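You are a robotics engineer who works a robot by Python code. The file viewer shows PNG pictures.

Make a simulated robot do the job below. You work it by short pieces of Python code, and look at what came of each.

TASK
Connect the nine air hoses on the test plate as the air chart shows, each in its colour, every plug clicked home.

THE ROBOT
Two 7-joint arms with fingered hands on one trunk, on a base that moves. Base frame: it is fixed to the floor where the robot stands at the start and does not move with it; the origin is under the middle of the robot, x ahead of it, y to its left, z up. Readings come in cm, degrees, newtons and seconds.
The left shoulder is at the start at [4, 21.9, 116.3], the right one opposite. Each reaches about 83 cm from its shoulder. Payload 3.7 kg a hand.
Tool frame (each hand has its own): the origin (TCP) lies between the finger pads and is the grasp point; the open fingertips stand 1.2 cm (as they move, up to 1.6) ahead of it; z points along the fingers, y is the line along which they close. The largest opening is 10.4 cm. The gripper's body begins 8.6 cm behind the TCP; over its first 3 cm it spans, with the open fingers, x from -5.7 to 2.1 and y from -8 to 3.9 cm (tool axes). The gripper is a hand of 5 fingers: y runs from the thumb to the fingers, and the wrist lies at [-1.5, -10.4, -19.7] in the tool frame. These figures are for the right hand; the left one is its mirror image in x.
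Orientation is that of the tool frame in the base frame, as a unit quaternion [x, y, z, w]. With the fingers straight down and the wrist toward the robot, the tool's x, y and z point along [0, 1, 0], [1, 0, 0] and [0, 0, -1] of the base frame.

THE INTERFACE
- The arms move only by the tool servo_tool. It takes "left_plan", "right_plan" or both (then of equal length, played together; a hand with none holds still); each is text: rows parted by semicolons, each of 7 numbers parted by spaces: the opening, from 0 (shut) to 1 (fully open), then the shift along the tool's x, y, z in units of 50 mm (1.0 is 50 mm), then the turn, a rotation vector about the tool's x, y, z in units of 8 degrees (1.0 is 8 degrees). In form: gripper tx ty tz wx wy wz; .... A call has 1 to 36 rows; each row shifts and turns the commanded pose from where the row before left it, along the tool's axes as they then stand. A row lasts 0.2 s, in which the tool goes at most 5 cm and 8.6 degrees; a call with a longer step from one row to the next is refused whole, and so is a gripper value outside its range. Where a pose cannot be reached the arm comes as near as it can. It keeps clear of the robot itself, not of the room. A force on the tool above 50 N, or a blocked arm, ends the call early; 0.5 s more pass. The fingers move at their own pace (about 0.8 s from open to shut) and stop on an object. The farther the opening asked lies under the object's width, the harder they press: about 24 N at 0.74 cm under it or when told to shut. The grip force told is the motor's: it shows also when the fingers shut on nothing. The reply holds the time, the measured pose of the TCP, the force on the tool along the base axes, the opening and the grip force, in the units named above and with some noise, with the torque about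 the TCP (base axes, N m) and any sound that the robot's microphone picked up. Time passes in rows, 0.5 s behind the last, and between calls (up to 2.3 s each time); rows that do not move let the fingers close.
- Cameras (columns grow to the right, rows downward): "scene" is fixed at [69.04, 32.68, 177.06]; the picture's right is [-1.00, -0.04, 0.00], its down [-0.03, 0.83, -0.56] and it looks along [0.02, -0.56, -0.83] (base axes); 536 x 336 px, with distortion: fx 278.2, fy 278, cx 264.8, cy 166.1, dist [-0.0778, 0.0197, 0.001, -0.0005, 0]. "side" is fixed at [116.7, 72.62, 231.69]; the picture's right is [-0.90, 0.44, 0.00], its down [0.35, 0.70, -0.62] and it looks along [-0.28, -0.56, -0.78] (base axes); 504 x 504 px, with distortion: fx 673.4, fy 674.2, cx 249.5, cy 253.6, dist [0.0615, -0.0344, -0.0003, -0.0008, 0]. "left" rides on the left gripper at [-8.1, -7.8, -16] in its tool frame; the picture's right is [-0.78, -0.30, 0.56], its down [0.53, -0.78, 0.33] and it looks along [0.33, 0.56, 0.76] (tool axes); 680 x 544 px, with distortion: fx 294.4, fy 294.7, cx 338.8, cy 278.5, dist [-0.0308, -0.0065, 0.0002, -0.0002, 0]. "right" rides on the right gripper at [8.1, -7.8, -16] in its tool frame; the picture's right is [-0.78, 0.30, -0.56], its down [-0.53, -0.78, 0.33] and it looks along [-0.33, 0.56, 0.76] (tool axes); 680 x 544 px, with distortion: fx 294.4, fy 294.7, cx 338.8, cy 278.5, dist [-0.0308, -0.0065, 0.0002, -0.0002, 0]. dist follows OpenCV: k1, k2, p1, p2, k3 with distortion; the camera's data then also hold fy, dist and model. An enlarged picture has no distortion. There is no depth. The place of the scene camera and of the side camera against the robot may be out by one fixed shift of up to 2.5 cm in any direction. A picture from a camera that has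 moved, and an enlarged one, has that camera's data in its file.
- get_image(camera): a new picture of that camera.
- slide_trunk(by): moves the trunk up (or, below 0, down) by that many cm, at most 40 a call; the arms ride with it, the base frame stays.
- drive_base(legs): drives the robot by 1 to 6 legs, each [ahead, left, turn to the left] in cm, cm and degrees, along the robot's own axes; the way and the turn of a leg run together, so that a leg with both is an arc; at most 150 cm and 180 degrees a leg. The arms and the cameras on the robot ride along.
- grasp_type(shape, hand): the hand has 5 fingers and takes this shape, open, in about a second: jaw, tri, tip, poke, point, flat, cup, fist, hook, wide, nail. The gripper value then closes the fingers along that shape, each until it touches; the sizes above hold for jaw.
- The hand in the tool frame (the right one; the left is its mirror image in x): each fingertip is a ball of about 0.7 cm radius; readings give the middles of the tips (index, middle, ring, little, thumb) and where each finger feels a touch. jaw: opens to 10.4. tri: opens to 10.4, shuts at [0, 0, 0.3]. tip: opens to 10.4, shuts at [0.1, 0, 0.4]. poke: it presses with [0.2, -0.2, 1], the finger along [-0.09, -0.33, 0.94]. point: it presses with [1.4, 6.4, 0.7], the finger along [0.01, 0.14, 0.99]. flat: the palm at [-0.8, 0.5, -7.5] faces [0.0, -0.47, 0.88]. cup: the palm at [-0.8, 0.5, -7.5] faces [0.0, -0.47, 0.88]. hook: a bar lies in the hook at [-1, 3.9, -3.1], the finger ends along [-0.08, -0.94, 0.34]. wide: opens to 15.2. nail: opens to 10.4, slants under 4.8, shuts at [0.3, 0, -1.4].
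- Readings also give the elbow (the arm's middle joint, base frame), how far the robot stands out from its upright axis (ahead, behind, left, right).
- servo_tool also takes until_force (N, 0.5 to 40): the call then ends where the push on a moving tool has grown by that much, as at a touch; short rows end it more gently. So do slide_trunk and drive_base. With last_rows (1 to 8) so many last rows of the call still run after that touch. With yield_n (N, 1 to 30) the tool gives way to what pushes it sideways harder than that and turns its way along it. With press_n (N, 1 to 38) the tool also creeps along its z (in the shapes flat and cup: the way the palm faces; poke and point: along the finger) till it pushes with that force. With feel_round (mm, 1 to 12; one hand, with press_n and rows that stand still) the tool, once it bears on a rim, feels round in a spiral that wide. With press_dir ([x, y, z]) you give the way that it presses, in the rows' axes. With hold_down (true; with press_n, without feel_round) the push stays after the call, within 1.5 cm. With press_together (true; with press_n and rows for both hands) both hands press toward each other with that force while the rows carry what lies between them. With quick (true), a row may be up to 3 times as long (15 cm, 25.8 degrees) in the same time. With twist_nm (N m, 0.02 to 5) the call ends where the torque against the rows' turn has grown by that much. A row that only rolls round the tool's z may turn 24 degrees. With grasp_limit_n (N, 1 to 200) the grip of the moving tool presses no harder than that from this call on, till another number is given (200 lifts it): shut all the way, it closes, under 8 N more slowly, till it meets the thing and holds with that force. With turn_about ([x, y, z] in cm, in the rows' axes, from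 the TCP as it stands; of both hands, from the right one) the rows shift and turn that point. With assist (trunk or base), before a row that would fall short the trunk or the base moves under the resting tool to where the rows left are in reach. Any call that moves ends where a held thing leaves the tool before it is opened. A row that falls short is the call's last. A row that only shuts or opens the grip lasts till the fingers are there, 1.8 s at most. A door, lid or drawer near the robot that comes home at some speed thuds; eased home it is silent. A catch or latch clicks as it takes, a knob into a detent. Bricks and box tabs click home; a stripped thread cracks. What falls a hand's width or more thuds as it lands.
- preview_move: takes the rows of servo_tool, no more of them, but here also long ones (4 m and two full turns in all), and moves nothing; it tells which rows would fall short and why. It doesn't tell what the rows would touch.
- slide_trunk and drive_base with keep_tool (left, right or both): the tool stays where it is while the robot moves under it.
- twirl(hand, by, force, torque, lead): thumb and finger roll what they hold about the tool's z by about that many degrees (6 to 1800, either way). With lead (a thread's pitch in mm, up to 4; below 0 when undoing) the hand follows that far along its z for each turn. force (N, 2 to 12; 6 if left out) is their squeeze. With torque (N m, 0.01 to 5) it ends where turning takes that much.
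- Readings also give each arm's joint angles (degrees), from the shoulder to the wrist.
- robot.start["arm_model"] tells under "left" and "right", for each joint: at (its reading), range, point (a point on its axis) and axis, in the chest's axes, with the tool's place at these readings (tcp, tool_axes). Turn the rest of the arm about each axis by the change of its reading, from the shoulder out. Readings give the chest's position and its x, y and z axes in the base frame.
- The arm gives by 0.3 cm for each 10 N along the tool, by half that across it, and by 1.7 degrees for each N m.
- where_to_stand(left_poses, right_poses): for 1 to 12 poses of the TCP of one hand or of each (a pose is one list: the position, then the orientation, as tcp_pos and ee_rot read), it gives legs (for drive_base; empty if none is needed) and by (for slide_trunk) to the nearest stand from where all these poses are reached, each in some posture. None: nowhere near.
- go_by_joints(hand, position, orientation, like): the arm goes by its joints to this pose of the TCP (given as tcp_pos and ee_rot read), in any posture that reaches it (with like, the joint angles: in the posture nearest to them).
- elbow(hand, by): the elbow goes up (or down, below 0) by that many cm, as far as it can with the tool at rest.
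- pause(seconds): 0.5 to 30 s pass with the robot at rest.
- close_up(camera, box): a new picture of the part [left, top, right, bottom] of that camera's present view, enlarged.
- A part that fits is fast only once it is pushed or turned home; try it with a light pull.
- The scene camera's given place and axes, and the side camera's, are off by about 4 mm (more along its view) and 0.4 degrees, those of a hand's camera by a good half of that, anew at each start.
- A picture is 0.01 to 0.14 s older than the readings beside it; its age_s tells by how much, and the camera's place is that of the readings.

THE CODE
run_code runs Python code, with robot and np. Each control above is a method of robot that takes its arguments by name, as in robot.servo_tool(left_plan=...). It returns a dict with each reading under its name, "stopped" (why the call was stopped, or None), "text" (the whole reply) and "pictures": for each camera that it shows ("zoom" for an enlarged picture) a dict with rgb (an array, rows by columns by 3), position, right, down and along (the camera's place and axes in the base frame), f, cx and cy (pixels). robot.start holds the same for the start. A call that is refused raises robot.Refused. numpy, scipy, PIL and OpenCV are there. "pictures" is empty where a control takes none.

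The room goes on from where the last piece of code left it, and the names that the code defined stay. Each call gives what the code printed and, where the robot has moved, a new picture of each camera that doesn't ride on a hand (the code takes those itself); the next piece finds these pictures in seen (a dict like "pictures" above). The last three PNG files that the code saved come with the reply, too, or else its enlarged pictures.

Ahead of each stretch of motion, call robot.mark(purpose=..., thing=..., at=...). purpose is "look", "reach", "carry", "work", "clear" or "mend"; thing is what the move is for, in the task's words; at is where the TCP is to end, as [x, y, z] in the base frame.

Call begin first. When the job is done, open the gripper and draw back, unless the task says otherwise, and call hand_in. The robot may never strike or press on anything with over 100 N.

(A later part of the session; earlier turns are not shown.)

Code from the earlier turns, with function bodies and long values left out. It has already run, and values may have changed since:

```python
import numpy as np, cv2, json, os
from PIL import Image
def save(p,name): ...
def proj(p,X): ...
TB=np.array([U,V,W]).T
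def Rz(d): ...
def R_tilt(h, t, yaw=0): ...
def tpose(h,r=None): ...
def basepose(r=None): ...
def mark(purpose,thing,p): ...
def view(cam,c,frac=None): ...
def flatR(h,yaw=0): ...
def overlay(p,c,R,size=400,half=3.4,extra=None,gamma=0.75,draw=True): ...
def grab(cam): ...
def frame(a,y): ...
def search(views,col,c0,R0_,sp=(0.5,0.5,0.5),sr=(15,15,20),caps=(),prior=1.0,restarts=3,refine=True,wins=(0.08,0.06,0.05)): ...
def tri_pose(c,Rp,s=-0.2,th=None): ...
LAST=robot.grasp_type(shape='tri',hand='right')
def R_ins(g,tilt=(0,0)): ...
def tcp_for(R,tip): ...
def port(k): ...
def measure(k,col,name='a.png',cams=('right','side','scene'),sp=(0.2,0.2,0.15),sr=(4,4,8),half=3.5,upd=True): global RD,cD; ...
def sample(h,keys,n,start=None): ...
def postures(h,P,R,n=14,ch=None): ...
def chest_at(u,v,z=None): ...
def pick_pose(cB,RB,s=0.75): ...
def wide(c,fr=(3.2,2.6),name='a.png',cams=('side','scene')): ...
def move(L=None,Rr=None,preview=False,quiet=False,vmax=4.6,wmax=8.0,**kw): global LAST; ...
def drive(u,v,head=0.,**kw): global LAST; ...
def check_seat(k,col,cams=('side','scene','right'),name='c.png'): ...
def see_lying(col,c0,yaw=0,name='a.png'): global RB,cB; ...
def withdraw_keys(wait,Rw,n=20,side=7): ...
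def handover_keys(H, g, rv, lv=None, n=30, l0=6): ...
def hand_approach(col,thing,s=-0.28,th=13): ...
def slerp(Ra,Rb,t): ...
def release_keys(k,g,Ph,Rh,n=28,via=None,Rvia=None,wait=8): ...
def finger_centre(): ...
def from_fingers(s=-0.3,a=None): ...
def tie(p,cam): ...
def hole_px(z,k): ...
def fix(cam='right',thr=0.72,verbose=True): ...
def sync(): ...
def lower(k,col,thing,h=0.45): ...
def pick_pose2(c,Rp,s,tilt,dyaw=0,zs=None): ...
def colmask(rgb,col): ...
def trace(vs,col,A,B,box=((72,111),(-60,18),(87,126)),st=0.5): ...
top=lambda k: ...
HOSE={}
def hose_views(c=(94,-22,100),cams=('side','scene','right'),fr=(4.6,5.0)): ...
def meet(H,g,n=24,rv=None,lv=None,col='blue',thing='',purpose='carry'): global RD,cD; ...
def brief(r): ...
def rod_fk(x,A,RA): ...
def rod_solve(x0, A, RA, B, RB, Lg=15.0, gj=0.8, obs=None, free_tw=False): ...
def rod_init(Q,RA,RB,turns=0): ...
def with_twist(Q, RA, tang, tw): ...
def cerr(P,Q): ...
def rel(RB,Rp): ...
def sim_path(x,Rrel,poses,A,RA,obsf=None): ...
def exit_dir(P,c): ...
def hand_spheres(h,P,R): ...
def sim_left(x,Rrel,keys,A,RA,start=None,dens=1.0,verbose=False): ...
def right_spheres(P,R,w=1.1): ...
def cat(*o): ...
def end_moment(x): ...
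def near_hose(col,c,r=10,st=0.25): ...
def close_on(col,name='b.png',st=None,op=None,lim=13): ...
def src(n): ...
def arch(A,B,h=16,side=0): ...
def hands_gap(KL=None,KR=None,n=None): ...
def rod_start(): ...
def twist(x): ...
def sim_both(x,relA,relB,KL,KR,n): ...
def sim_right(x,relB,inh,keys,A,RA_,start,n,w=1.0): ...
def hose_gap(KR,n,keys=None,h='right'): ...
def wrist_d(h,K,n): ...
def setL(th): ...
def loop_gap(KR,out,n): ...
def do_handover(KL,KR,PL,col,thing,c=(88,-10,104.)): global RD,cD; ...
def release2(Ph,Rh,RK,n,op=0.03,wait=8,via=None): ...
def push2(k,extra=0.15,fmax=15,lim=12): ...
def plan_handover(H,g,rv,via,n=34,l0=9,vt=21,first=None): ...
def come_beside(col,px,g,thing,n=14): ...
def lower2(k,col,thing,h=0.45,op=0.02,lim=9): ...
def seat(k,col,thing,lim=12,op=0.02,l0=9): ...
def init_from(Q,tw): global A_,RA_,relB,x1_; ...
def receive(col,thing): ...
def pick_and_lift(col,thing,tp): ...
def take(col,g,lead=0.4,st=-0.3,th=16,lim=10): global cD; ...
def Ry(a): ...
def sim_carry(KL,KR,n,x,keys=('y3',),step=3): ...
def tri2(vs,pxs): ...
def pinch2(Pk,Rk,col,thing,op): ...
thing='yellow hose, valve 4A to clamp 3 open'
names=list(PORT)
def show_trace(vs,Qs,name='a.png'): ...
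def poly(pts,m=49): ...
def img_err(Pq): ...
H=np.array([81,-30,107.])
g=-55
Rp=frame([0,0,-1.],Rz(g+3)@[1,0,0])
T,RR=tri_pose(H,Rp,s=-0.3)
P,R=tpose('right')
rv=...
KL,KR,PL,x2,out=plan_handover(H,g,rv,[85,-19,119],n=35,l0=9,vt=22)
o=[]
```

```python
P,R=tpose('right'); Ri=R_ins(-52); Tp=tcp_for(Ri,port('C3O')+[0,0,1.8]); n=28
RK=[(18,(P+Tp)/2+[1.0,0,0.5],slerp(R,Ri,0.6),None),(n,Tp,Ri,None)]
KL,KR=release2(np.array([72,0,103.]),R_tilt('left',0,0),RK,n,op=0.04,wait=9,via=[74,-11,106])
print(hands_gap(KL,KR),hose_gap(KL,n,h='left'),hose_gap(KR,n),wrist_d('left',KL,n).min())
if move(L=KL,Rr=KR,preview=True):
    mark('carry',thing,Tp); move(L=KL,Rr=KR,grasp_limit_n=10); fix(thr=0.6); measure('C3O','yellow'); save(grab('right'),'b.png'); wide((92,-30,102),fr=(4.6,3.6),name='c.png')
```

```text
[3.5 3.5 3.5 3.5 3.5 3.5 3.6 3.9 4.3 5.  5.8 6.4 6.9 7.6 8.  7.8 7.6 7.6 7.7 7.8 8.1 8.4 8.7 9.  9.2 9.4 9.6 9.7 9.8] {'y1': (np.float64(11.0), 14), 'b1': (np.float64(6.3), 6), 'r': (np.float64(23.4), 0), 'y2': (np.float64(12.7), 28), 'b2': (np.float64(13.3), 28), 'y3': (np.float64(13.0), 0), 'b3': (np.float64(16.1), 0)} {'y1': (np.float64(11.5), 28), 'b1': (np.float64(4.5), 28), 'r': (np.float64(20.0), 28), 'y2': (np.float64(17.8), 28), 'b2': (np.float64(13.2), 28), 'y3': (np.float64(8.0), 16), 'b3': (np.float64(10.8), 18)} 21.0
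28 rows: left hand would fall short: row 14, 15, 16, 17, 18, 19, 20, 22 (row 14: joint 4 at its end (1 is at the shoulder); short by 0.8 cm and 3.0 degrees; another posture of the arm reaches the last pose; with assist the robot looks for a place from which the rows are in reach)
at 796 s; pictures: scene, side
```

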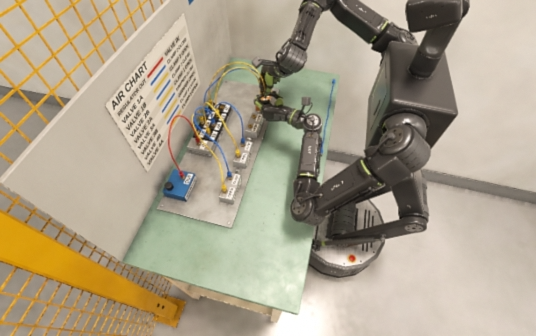

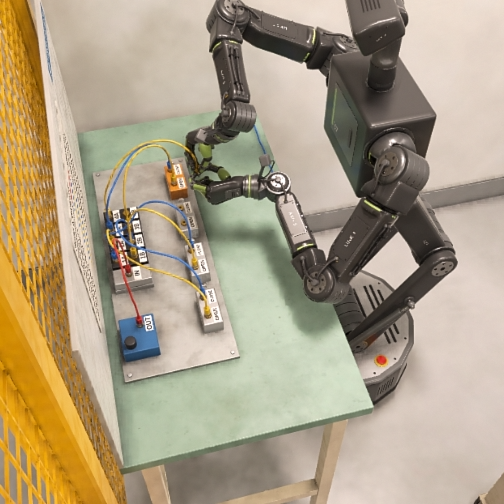

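```python
KL,KR=release2(np.array([76,0,104.]),R_tilt('left',0,0),RK,n,op=0.04,wait=9,via=[78,-10,108])
print(hands_gap(KL,KR).min(),hose_gap(KL,n,h='left'),wrist_d('left',KL,n))
if move(L=KL,Rr=KR,preview=True):
    mark('carry',thing,Tp); move(L=KL,Rr=KR,grasp_limit_n=10); fix(thr=0.6); measure('C3O','yellow'); save(grab('right'),'b.png'); wide((92,-30,102),fr=(4.6,3.6),name='c.png')
```

```text
3.5 {'y1': (np.float64(9.6), 15), 'b1': (np.float64(6.3), 6), 'r': (np.float64(21.8), 23), 'y2': (np.float64(10.2), 28), 'b2': (np.float64(11.0), 28), 'y3': (np.float64(13.0), 0), 'b3': (np.float64(16.1), 0)} [32. 32. 32. 32. 32. 32. 31. 30. 29. 27. 25. 24. 23. 22. 22. 22. 23. 24. 25. 26. 27. 28. 28. 29. 29. 29. 29. 29. 29.]
28 rows: every row is in reach
t=803.8 stopped=None
 l P[ 75.87   0.22 103.66] e[ 0.1 -0.2 -0. ] F[-0.2  0.1  0.1] w=2.71 gf=0.1 q[ 72  70 -66 134  58 -81  62]
 r P[ 85.9  -26.74  96.9 ] e[-51.1  12.   -3.8] F[0.2 0.1 0.7] w=0.66 gf=5.3 q[ 100    5 -115   93   65  -91  147]
  | right_touch: [[0.63, 0.76, 0.31], [-0.54, 0.7, 0.67], -, -, [0.18, -0.46, 0.34]]
  elbows [ 50.  26. 119.] [ 69. -48. 127.]
  off target {'left': array([-0.13,  0.22, -0.34]), 'right': array([-0.09,  0.06,  0.05])}
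fix right [0.03 0.01 0.01] raw-cam [ 0.01 -0.02  0.02] {'4B': (0.91, 0.01), 'C3O': (0.64, 0.0)}
scores [44.2, 44.2] edges 137 inliers 126
axis [ 0.01  0.07 -1.  ] in hand [0.03 0.17 0.8 ] [-0.16 -0.11  0.98] tip-port [0.06 0.34 1.87]
at 804 s; pictures: scene, side, a.png, b.png, c.png
```

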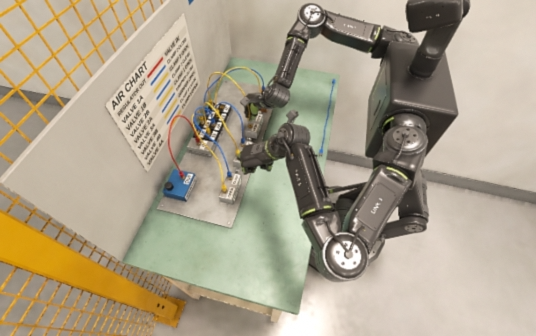

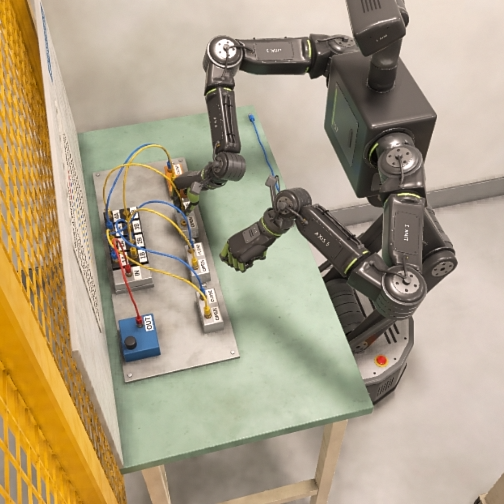

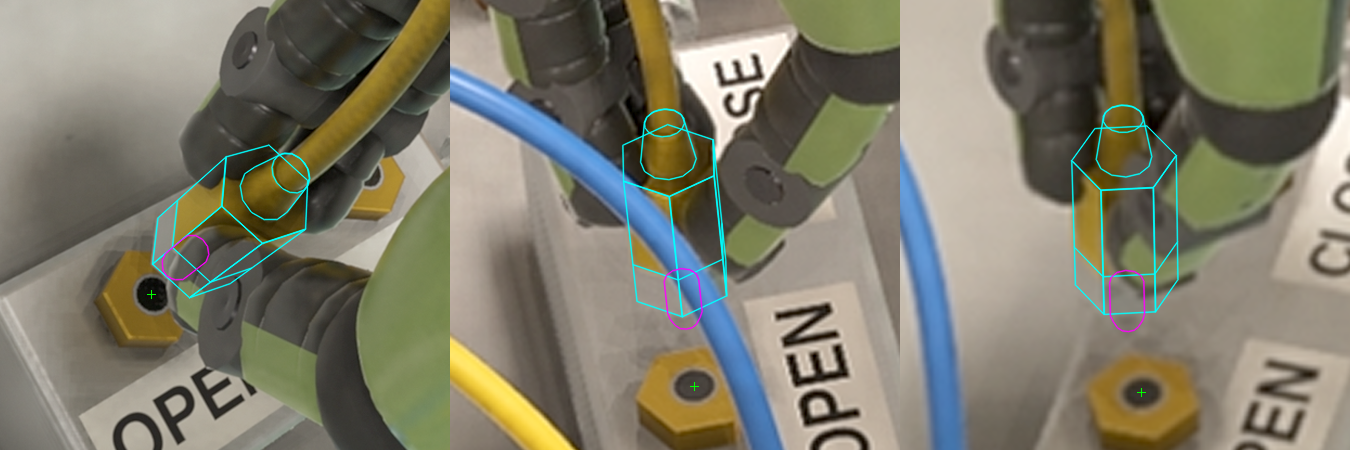

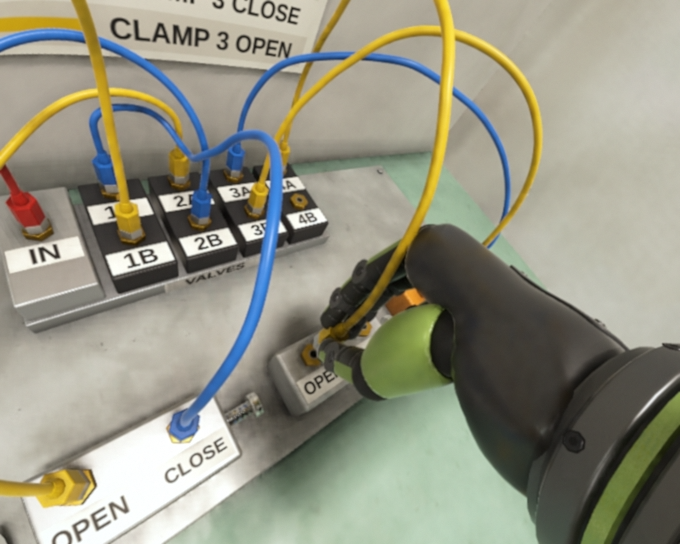

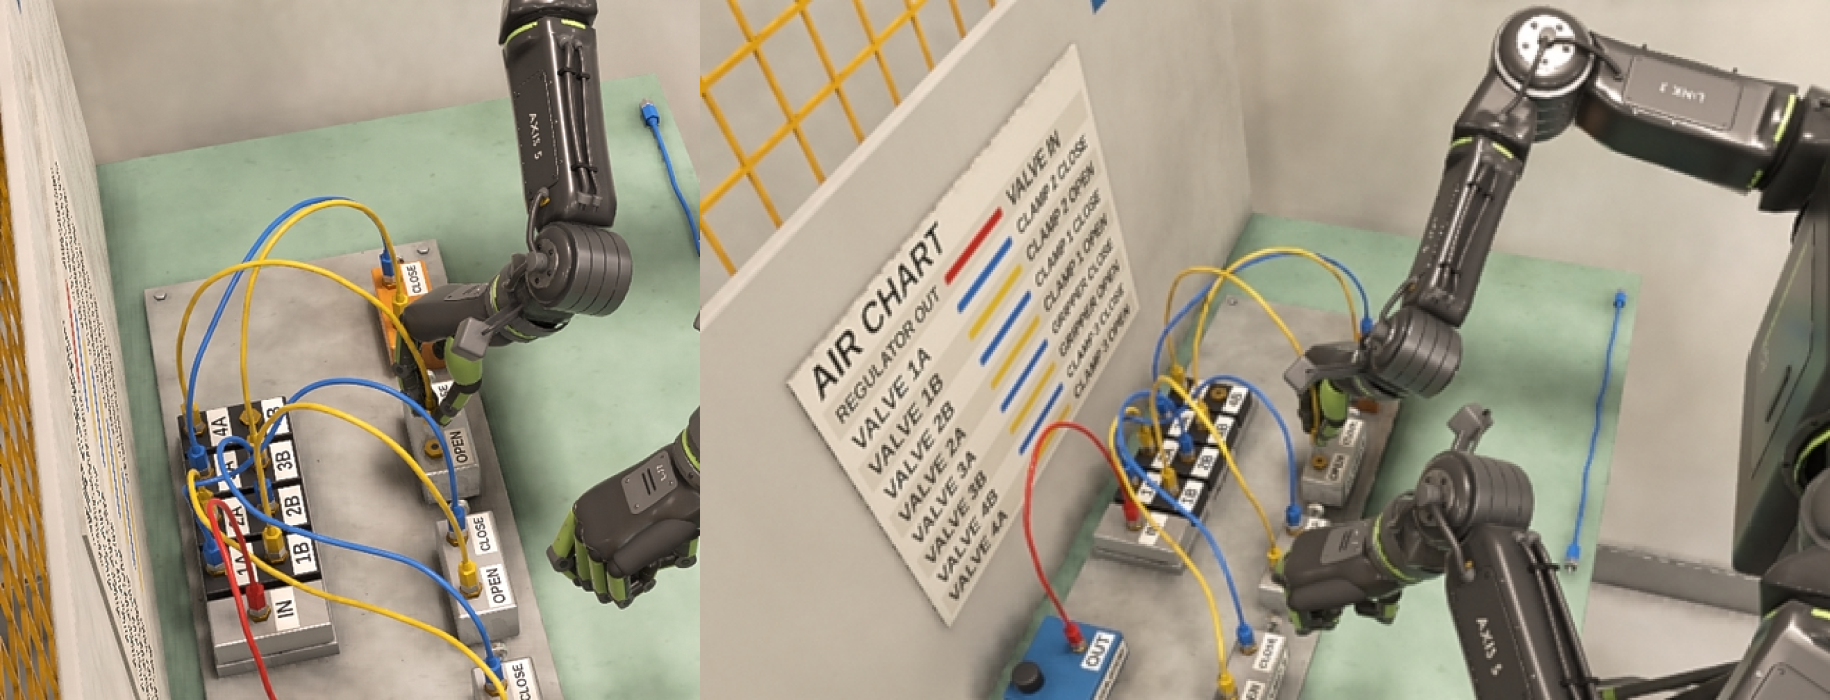

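```python
seat('C3O','yellow',thing,op=0.04)
```

```text
no ports
scores [44.6, 43.5] edges 134 inliers 108
axis [ 0.    0.03 -1.  ] in hand [-0.01  0.26  0.97] [-0.14 -0.12  0.98] tip-port [-0.02 -0.06  0.25]
grip 0.66 4.9 [ 0.84  0.86  0.36 -0.91  1.03  0.38  0.12 -1.15  0.33]
err [-0.02 -0.06  0.25] [ 0.2  -0.47  0.4 ]
t=808.0 stopped=None
 l P[ 75.83   0.22 103.81] e[ 0.  -0.1 -0.2] F[ 0.9  0.1 -0.7] w=2.71 gf=0.1 q[ 72  70 -66 134  58 -81  62]
 r P[ 85.88 -26.92  93.87] e[-50.9   9.5  -6.7] F[-2.5 -0.4 13.2] w=0.61 gf=12.0 q[  96    2 -117   89   63  -92  146]
  | right_touch: [[0.72, 0.56, 0.29], [-0.41, 0.69, 0.88], -, -, [0.26, -0.45, 0.34]]
  | heard: snap
  elbows [ 50.  26. 119.] [ 69. -46. 125.]
  off target {'right': array([ 0.14, -0.12,  0.6 ])}
[ 0.88  0.58  0.33 -0.91  1.03  0.38  0.13 -1.04  0.15]
snap True
pull [-1.35 -0.91 -2.93] moved [ 0.04 -0.    0.57] w 0.41 []
scores [38.9, 38.6] edges 119 inliers 96
axis [-0.02  0.04 -1.  ] in hand [-0.16  0.35  1.26] [-0.15 -0.16  0.98] tip-port [-0.02 -0.24 -1.07]
at 809 s; pictures: scene, side, a.png, b.png, c.png
```

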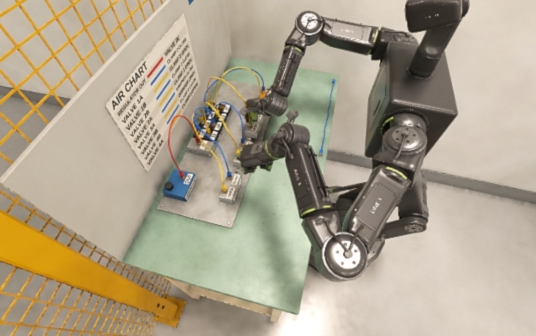

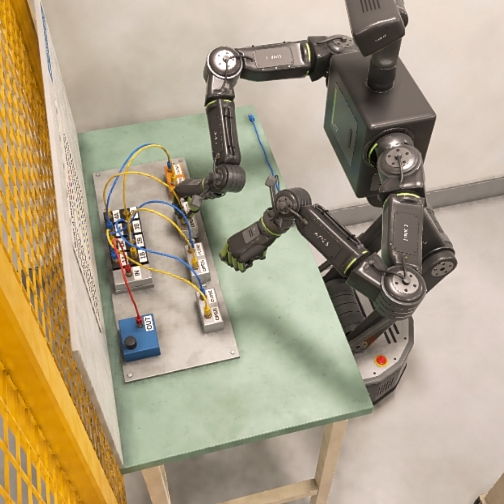

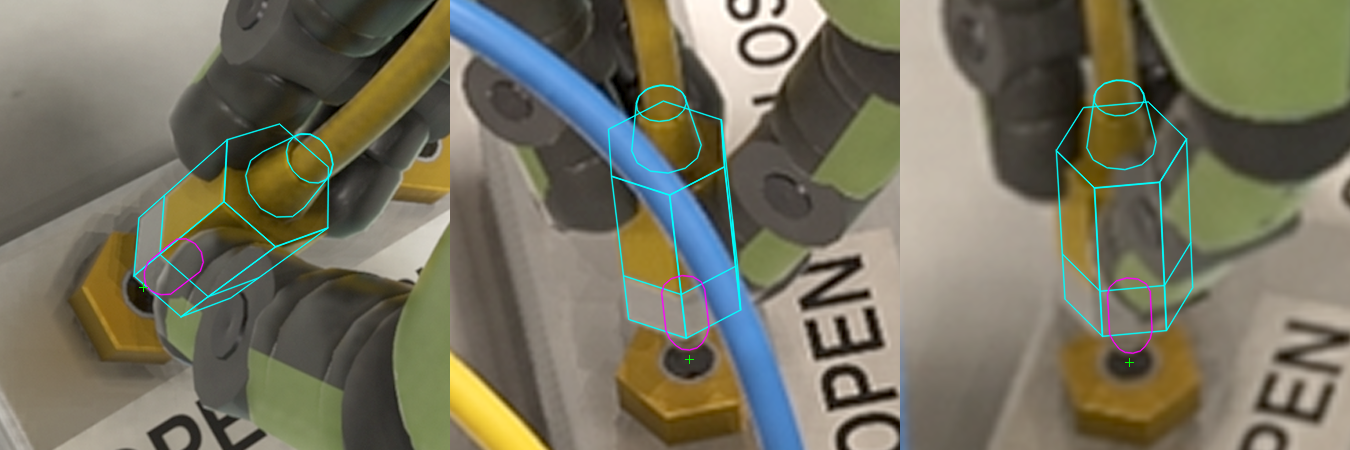

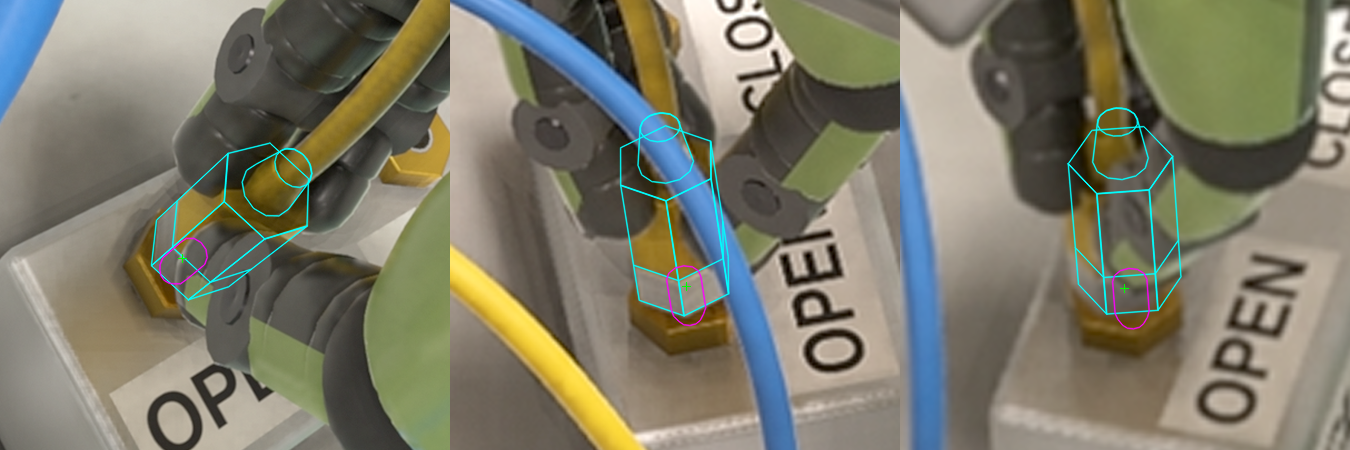

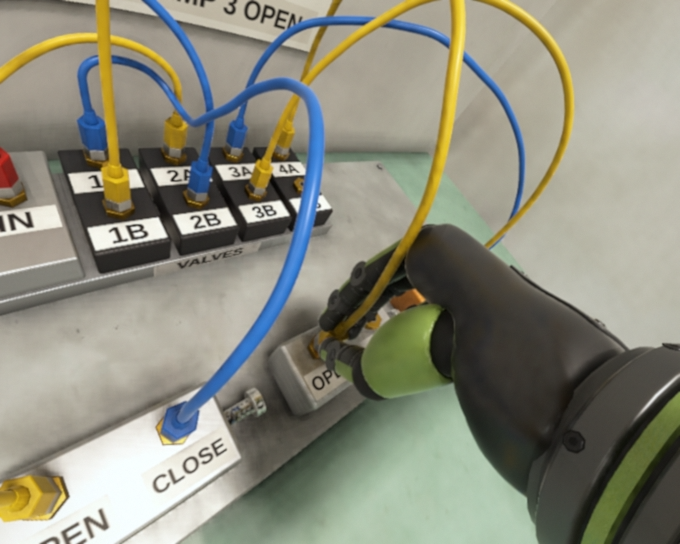

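```python
cB=np.array([56.2,-25,86.65]); RB=flatR('left',0)
vs=[v for v in(view(k,cB) for k in('side','scene')) if v is not None]
cB,RB=search(vs,'blue',cB,RB,sp=(0.06,0.6,0.6),sr=(8,3,25),restarts=2); print(cB,RB[:,2])
Image.fromarray(np.hstack([overlay(v,cB,RB,450,3) for v in vs])).save('a.png')
Pk,Rk=pick_pose(cB,RB,s=0.85); print(Pk,Rk)
for bu,bv in ((24,-27),(26,-27),(28,-27),(24,-25)):
    print(bu,bv,[(p[0],p[1].tolist(),p[2].tolist()) for p in postures('left',np.r_[Pk[:2],85.3],Rk,n=4,ch=chest_at(bu,bv))[:2]])
print(basepose(),LAST['text'][-900:])
```

```text
scores [36.4, 36.4] edges 126 inliers 88
[ 56.29 -24.83  86.48] [ 0.01  1.   -0.03]
[ 56.3  -23.73  86.  ] [[ 0.01  1.    0.  ]
 [ 1.   -0.01  0.  ]
 [ 0.    0.   -1.  ]]
24 -27 [(10, [39.0, 25.0, -83.0, 129.0, 5.0, -105.0, 85.0], [47.0, 7.0, 99.0]), (9, [-4.0, 3.0, -44.0, 129.0, 155.0, 95.0, -145.0], [28.0, -5.0, 90.0])]
26 -27 [(12, [-7.0, 4.0, -46.0, 131.0, 152.0, 95.0, -144.0], [28.0, -4.0, 90.0]), (8, [25.0, 22.0, -74.0, 131.0, -6.0, -107.0, 73.0], [44.0, 5.0, 95.0])]
28 -27 [(10, [-1.0, 12.0, -56.0, 134.0, -25.0, -101.0, 47.0], [33.0, -0.0, 91.0]), (10, [-10.0, 5.0, -49.0, 134.0, 149.0, 95.0, -143.0], [28.0, -4.0, 90.0])]
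24 -25 [(12, [-3.0, -0.0, -46.0, 126.0, 152.0, 95.0, -145.0], [28.0, -4.0, 90.0]), (9, [44.0, 21.0, -88.0, 126.0, 8.0, -106.0, 90.0], [49.0, 7.0, 100.0])]
(array([ 33.75, -24.96,   0.  ]), -12.5) right_tcp_pos: [78.33, -44.4, 94.41]
right_ee_rot: [0.969, 0.228, 0.089, 0.034]
right_force: [-3.3, -1.5, -2.8]
right_mean force: [-1.51, -0.61, -2.93]
right_ft_torque: [-0.04, 0.05, -0.04]
right_grip_width: 0.41
right_gripper_force: 12.2
right_shape: tri
right_fingertips: [[0.88, 0.58, 0.33], [-0.85, 0.95, 0.45], [-2.45, -0.39, -6.61], [-3.8, -0.53, -7.11], [0.08, -0.99, 0.29]]
right_touch: [[0.74, 0.53, 0.31], [-0.38, 0.73, 0.87], -, -, [0.19, -0.55, 0.25]]
right_joint angles: [97.1, 1.8, -116.3, 89.3, 63.3, -92.6, 145.6]
right_elbow: [57.86, -59.86, 124.98]
right joints allow a turn about the tool's z of: [50.0, -120.0]
trunk travel left (down, up): [-45.6, 1.6]
robot x, y, heading: [27.74, -31.51, -12.5]
stands out: [55.2, 30.0, 58.3, 28.2]
chest position: [28.19, -31.4, 121.96]
chest axes: [[0.9764, -0.2161, -0.0031], [0.2161, 0.9764, -0.0013], [0.0033, 0.0006, 1.0]]
stops so far: 3
at 809 s; pictures: a.png
```

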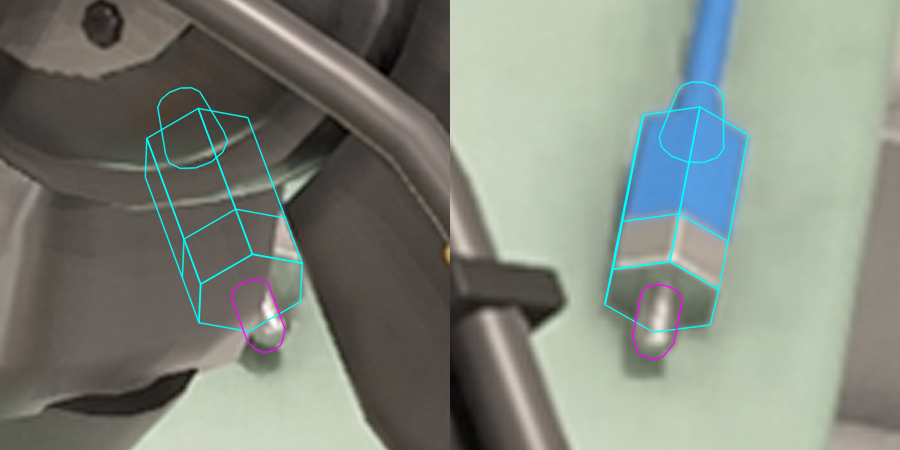

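```python
n=32
KR=withdraw_keys(np.array([79,-48,103.]),R_tilt('right',0,-5),n=26,side=6); KR=KR+[(n,)+KR[-1][1:]]
PL0,RL0=tpose('left')
KL=[(10,PL0,RL0,None),(n,[66.8,-23.7,92.0],Rk,0.25)]
print(hands_gap(KL,KR),hose_gap(KR,n),hose_gap(KL,n,h='left'),wrist_d('left',KL,n).min(),wrist_d('right',KR,n).min())
print(move(L=KL,Rr=KR,preview=True))
```

```text
[ 8.4  8.5  8.5  8.5  8.4  8.2  8.2  8.1  8.1  8.2  8.5  8.8  9.2  9.7 10.5 11.4 12.4 12.9 13.1 13.3 13.6 13.9 14.2 14.4 14.4 14.4 14.2 14.1 14.1
 14.1 14.1 14.2 14.2] {'y1': (np.float64(11.6), 2), 'b1': (np.float64(4.4), 0), 'r': (np.float64(20.1), 0), 'y2': (np.float64(17.2), 2), 'b2': (np.float64(12.6), 2), 'y3': (np.float64(3.1), 18), 'b3': (np.float64(4.8), 22)} {'y1': (np.float64(9.8), 19), 'b1': (np.float64(11.1), 22), 'r': (np.float64(22.4), 0), 'y2': (np.float64(10.1), 0), 'b2': (np.float64(10.4), 15), 'y3': (np.float64(22.7), 32), 'b3': (np.float64(27.1), 32)} 24.0 31.0
32 rows: every row is in reach
True
at 809 s; pictures: scene, side
```

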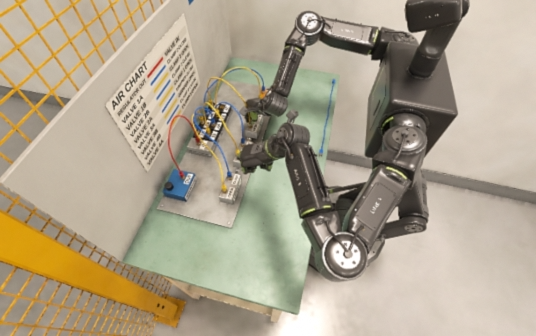

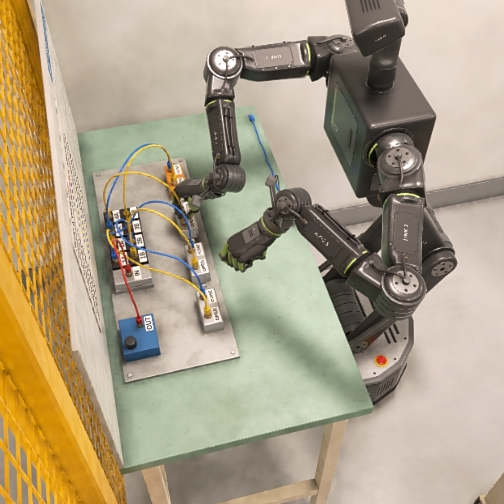

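```python
KR=withdraw_keys(np.array([77.5,-48,103.]),R_tilt('right',0,-5),n=26,side=6); KR=KR+[(n,)+KR[-1][1:]]
if move(L=KL,Rr=KR,preview=True):
    mark('clear',thing,KR[-1][1]); move(L=KL,Rr=KR); fix(thr=0.6); check_seat('C3O','yellow',name='a.png'); check_seat('4A','yellow',name='b.png'); wide((92,-30,102),fr=(4.6,3.6),name='c.png')
```

```text
32 rows: every row is in reach
t=816.9 stopped=None
 l P[ 66.98 -23.66  91.96] e[-0.4 -0.  -0. ] F[-0.2 -0.  -0.8] w=2.71 gf=0.0 q[  60   20  -89  132   25 -111   98]
 r P[ 77.38 -48.03 103.08] e[-5.3  0.2 -0.2] F[-0.2 -0.1  0.4] w=2.66 gf=0.0 q[ 121   60 -124  131   59  -67   84]
  elbows [ 64.   6. 107.] [ 53. -74. 130.]
  off target {'left': array([ 0.18,  0.04, -0.04]), 'right': array([-0.12, -0.03,  0.08])}
fix right [0.05 0.02 0.03] raw-cam [-0.06  0.08  0.11] {'4B': (0.93, 0.01), 'C3C': (0.9, 0.02)}
scores [147.1, 146.9] edges 292 inliers 213
C3O tip-port [ 0.   -0.   -0.74]
scores [120.8, 120.5] edges 309 inliers 225
4A tip-port [ 0.02 -0.05 -0.96]
at 817 s; pictures: scene, side, a.png, b.png, c.png
```

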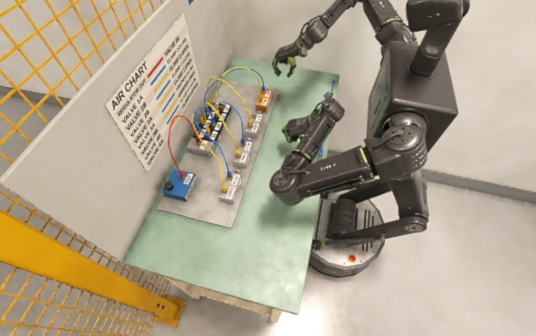

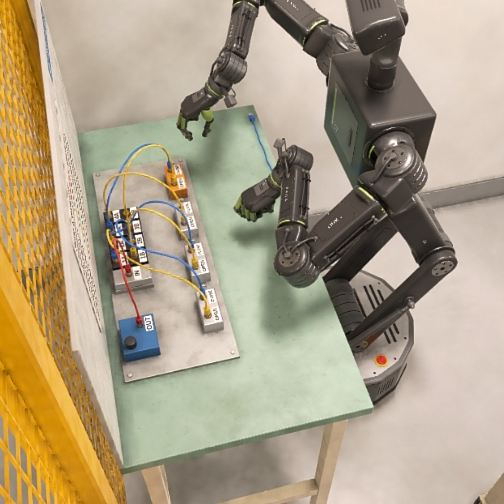

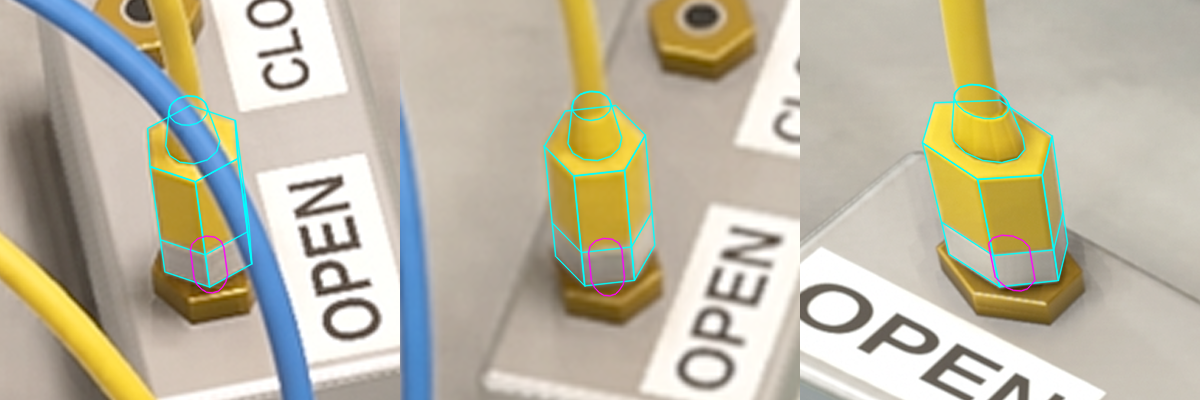

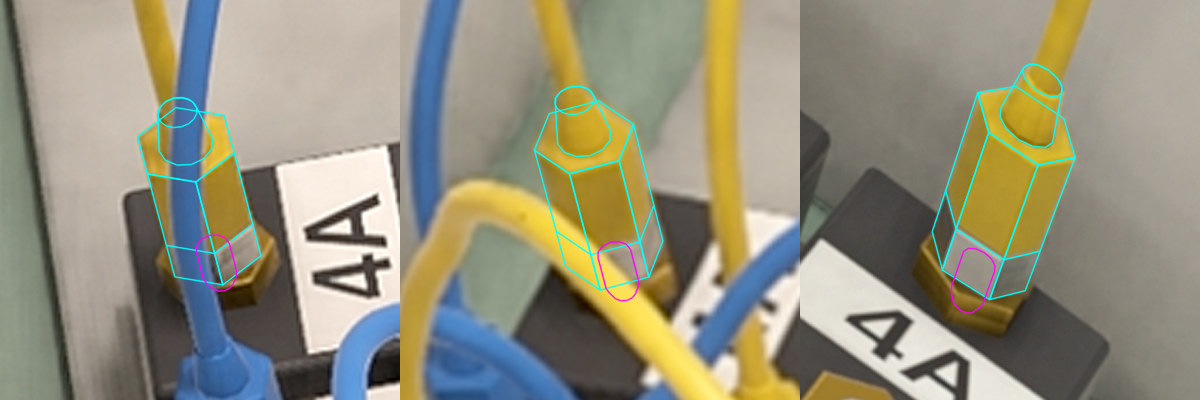

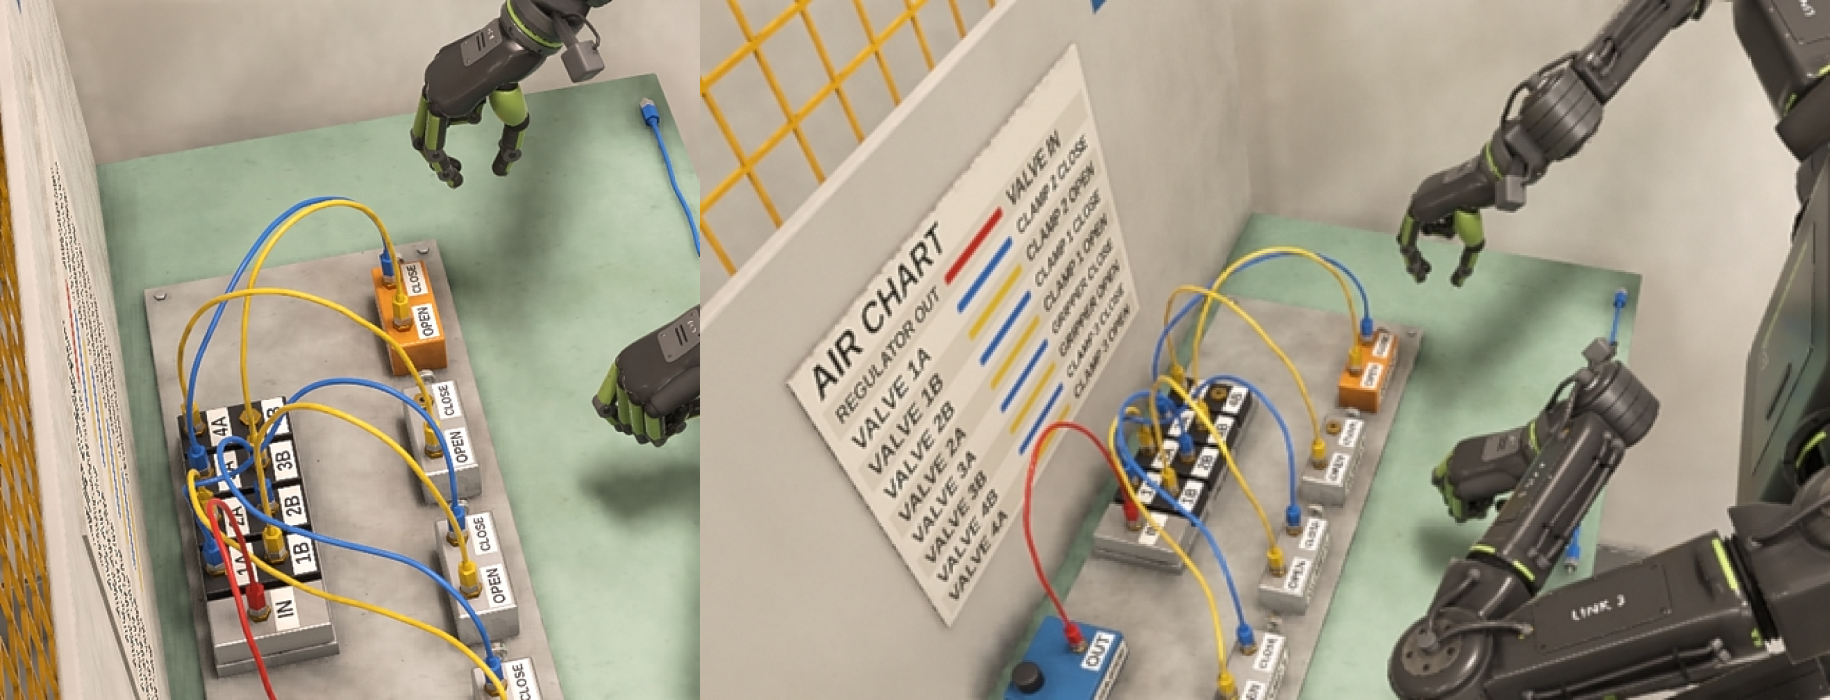

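```python
COLS={'OUT':'red','IN':'red','1A':'blue','C2C':'blue','1B':'yellow','C2O':'yellow','2A':'yellow','C1O':'yellow','2B':'blue','C1C':'blue','3B':'yellow','GO':'yellow','3A':'blue','GC':'blue','4A':'yellow','C3O':'yellow','4B':'blue','C3C':'blue'}
print({k:port(k).round(2).tolist() for k in names})
rows_=[]
for k in ('C3O','C2C','GO','GC'):
    im=check_seat(k,COLS[k],name=None); 
    vs=[view(c,port(k)+[0,0,1.0],frac=8 if c=='right' else 12) for c in ('side','scene','right')]
    r_=[]
    for v in vs:
        if v is None: r_.append(np.zeros((300,300,3),np.uint8)); continue
        c=proj(v,(TB@(port(k)+[0,0,0.6]))[None])[0]; s=v['f']/np.linalg.norm(TB@port(k)-v['position'])*1.9
        M=np.array([[150/s,0,150-c[0]*150/s],[0,150/s,150-c[1]*150/s]]); r_.append(cv2.warpAffine(np.asarray(v['rgb']).astype(np.uint8),M,(300,300),flags=cv2.INTER_CUBIC))
    rows_.append(np.vstack(r_))
Image.fromarray(np.hstack(rows_)).save('a.png')
```

```text
{'OUT': [102.8, 2.47, 91.62], 'IN': [103.25, -13.42, 91.62], '1A': [105.83, -18.82, 91.62], '1B': [101.03, -18.8, 91.62], '2A': [105.81, -24.02, 91.63], '2B': [101.01, -24.0, 91.62], '3A': [105.79, -29.22, 91.63], '3B': [101.0, -29.2, 91.63], '4A': [105.78, -34.41, 91.63], '4B': [100.98, -34.4, 91.62], 'C1O': [86.32, 4.03, 91.63], 'C1C': [86.3, -1.56, 91.63], 'C2O': [86.26, -11.45, 91.62], 'C2C': [86.24, -17.04, 91.63], 'C3O': [86.21, -26.93, 91.63], 'C3C': [86.19, -32.54, 91.63], 'GO': [86.16, -42.44, 91.63], 'GC': [86.14, -48.03, 91.63]}
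scores [146.4, 146.4] edges 292 inliers 216
C3O tip-port [ 0.   -0.   -0.74]
scores [77.9, 77.8] edges 143 inliers 110
C2C tip-port [ 0.04 -0.12 -0.91]
scores [132.0, 131.9] edges 309 inliers 236
GO tip-port [ 0.03 -0.05 -0.96]
scores [151.9, 151.8] edges 270 inliers 215
GC tip-port [ 0.01 -0.07 -0.93]
at 817 s; pictures: a.png
```

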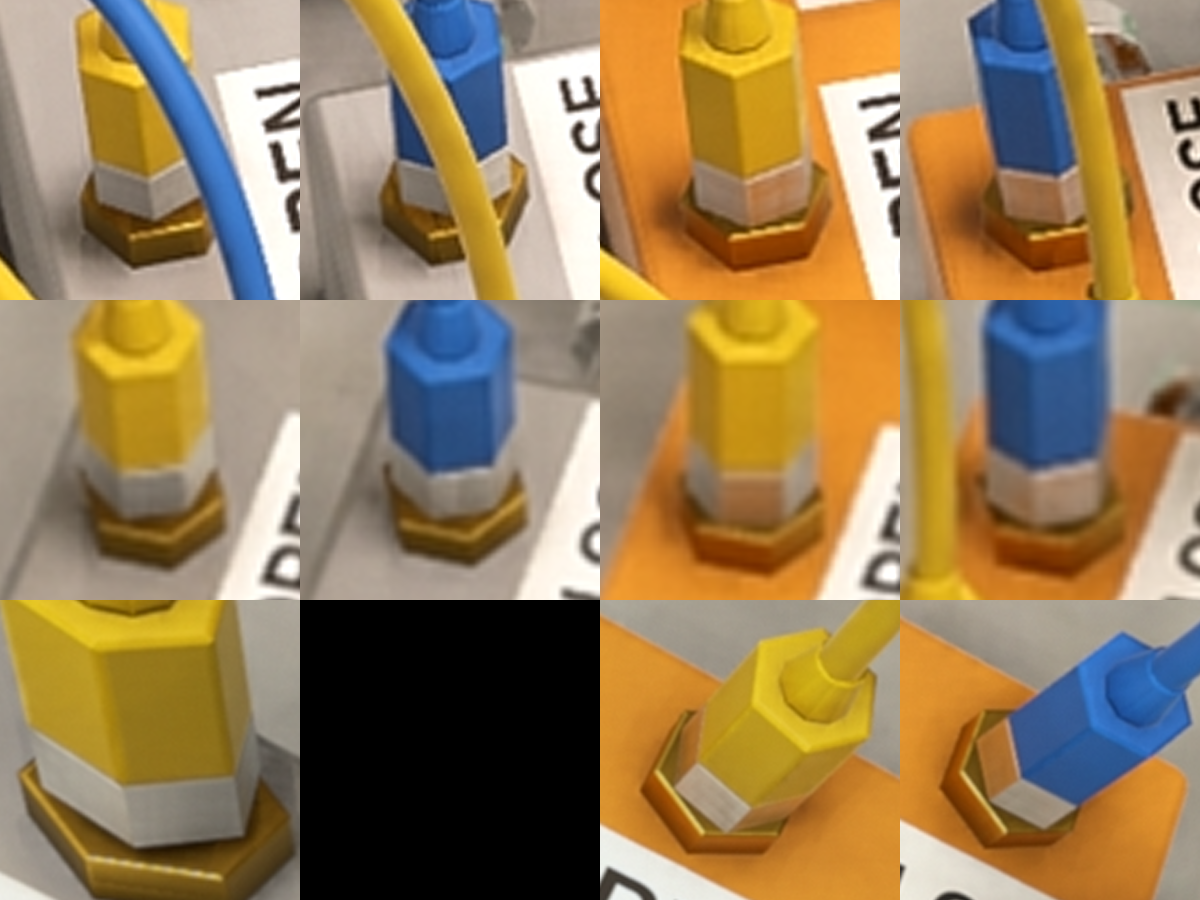

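```python
def depth_all(keys,cams=('side','scene')):
    o={}
    for k in keys:
        r=[]
        for cam in cams:
            c0=port(k)+[0,0,1.72]; R0_=frame([0,0,-1.],[1,0,0]); v=view(cam,c0,frac=8 if cam in('right','left') else 12)
            if v is None: r.append(None); continue
            import io,contextlib
            with contextlib.redirect_stdout(io.StringIO()) as f:
                c,R=search([v],COLS[k],c0,R0_,sp=(0.02,0.02,0.3),sr=(0.5,0.5,25),restarts=2)
            r.append((round(float((c+2.66*R[:,2]-port(k))[2]),2),np.round(c-port(k),2)[:2].tolist(),f.getvalue().split()[-1]))
        print(k,r); o[k]=r
    return o
o=depth_all(['C1O','C1C','C2O','C2C','C3O','GO','GC'])
```

```text
C1O [(-0.8, [0.11, 0.0], '93'), (-0.78, [0.06, 0.0], '57')]
C1C [(-0.86, [0.12, -0.02], '59'), (-0.81, [0.07, -0.0], '79')]
C2O [(-0.98, [0.12, -0.03], '81'), (-1.06, [0.15, -0.06], '56')]
C2C [(-0.7, [-0.04, 0.0], '51'), (-0.68, [-0.1, -0.0], '65')]
C3O [(-0.77, [0.04, -0.01], '67'), (-0.81, [0.05, -0.01], '78')]
GO [(-0.85, [-0.01, 0.0], '90'), (-0.89, [-0.04, 0.01], '81')]
GC [(-0.86, [0.02, -0.0], '59'), (-0.86, [0.05, 0.0], '60')]
at 817 s; pictures: 3561_zoom.png, 3563_zoom.png, 3565_zoom.png
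```

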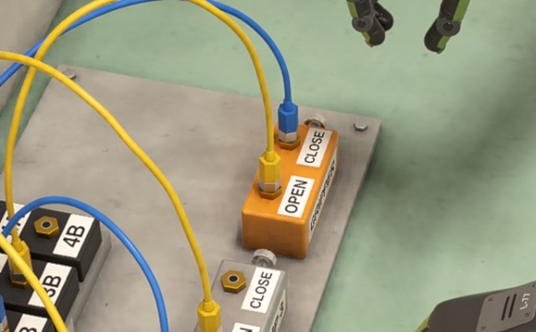

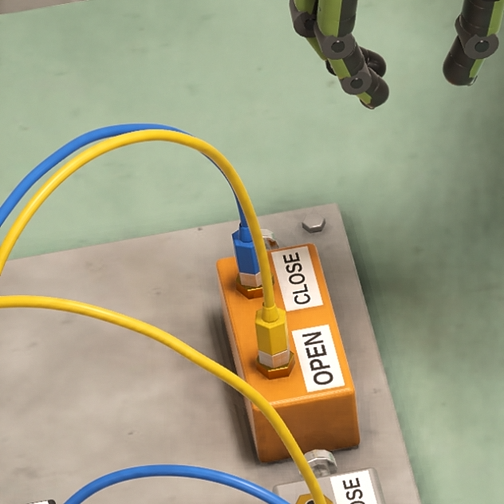

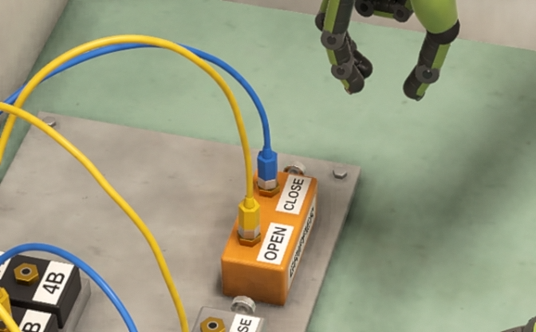

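```python
vs=hose_views(c=(96,-34,103),cams=('side','scene','right'),fr=(5.5,5.0))
Q4=trace(vs,'yellow',top('4A'),top('C3O'),box=((84,111),(-42,-22),(94,118))); show_trace(vs,[Q4],name='b.png')
thing='blue hose, valve 4B to clamp 3 close'
mark('reach',thing,[56.4,-23.7,92]); drive(23.2,-25.0)
see_lying('blue',(56.3,-24.9),0,name='a.png'); save(grab('left'),'c.png'); print(tpose('left')[0],tpose('right')[0])
```

```text
yellow len 38.9 [[106, -34, 95], [106, -34, 98], [105, -33, 102], [104, -33, 105], [102, -33, 107], [99, -34, 106], [96, -33, 106], [93, -32, 105], [91, -30, 104], [89, -28, 104], [87, -27, 101], [87, -27, 98], [86, -27, 95]]
base (array([ 23.29, -24.79,   0.  ]), -12.5) [17.87, -29.52, 121.76]
t=818.7 stopped=None
 l P[ 56.67 -23.91  92.07] e[-0.5  0.1 -0.2] F[ 0.2  0.5 -0.2] w=2.71 gf=0.0 q[  60   20  -89  132   25 -111   98]
 r P[ 67.   -48.17 103.02] e[-5.4  0.2 -0.3] F[-0.4  0.9  0.4] w=2.66 gf=0.0 q[ 121   60 -124  131   59  -67   84]
  elbows [ 54.   5. 106.] [ 43. -74. 130.]
scores [124.0, 123.8] edges 244 inliers 213
[ 56.31 -24.65  86.65] [ 0.  1. -0.]
[ 56.67 -23.91  92.07] [ 67.   -48.17 103.02]
at 819 s; pictures: scene, side, b.png, a.png, c.png
```

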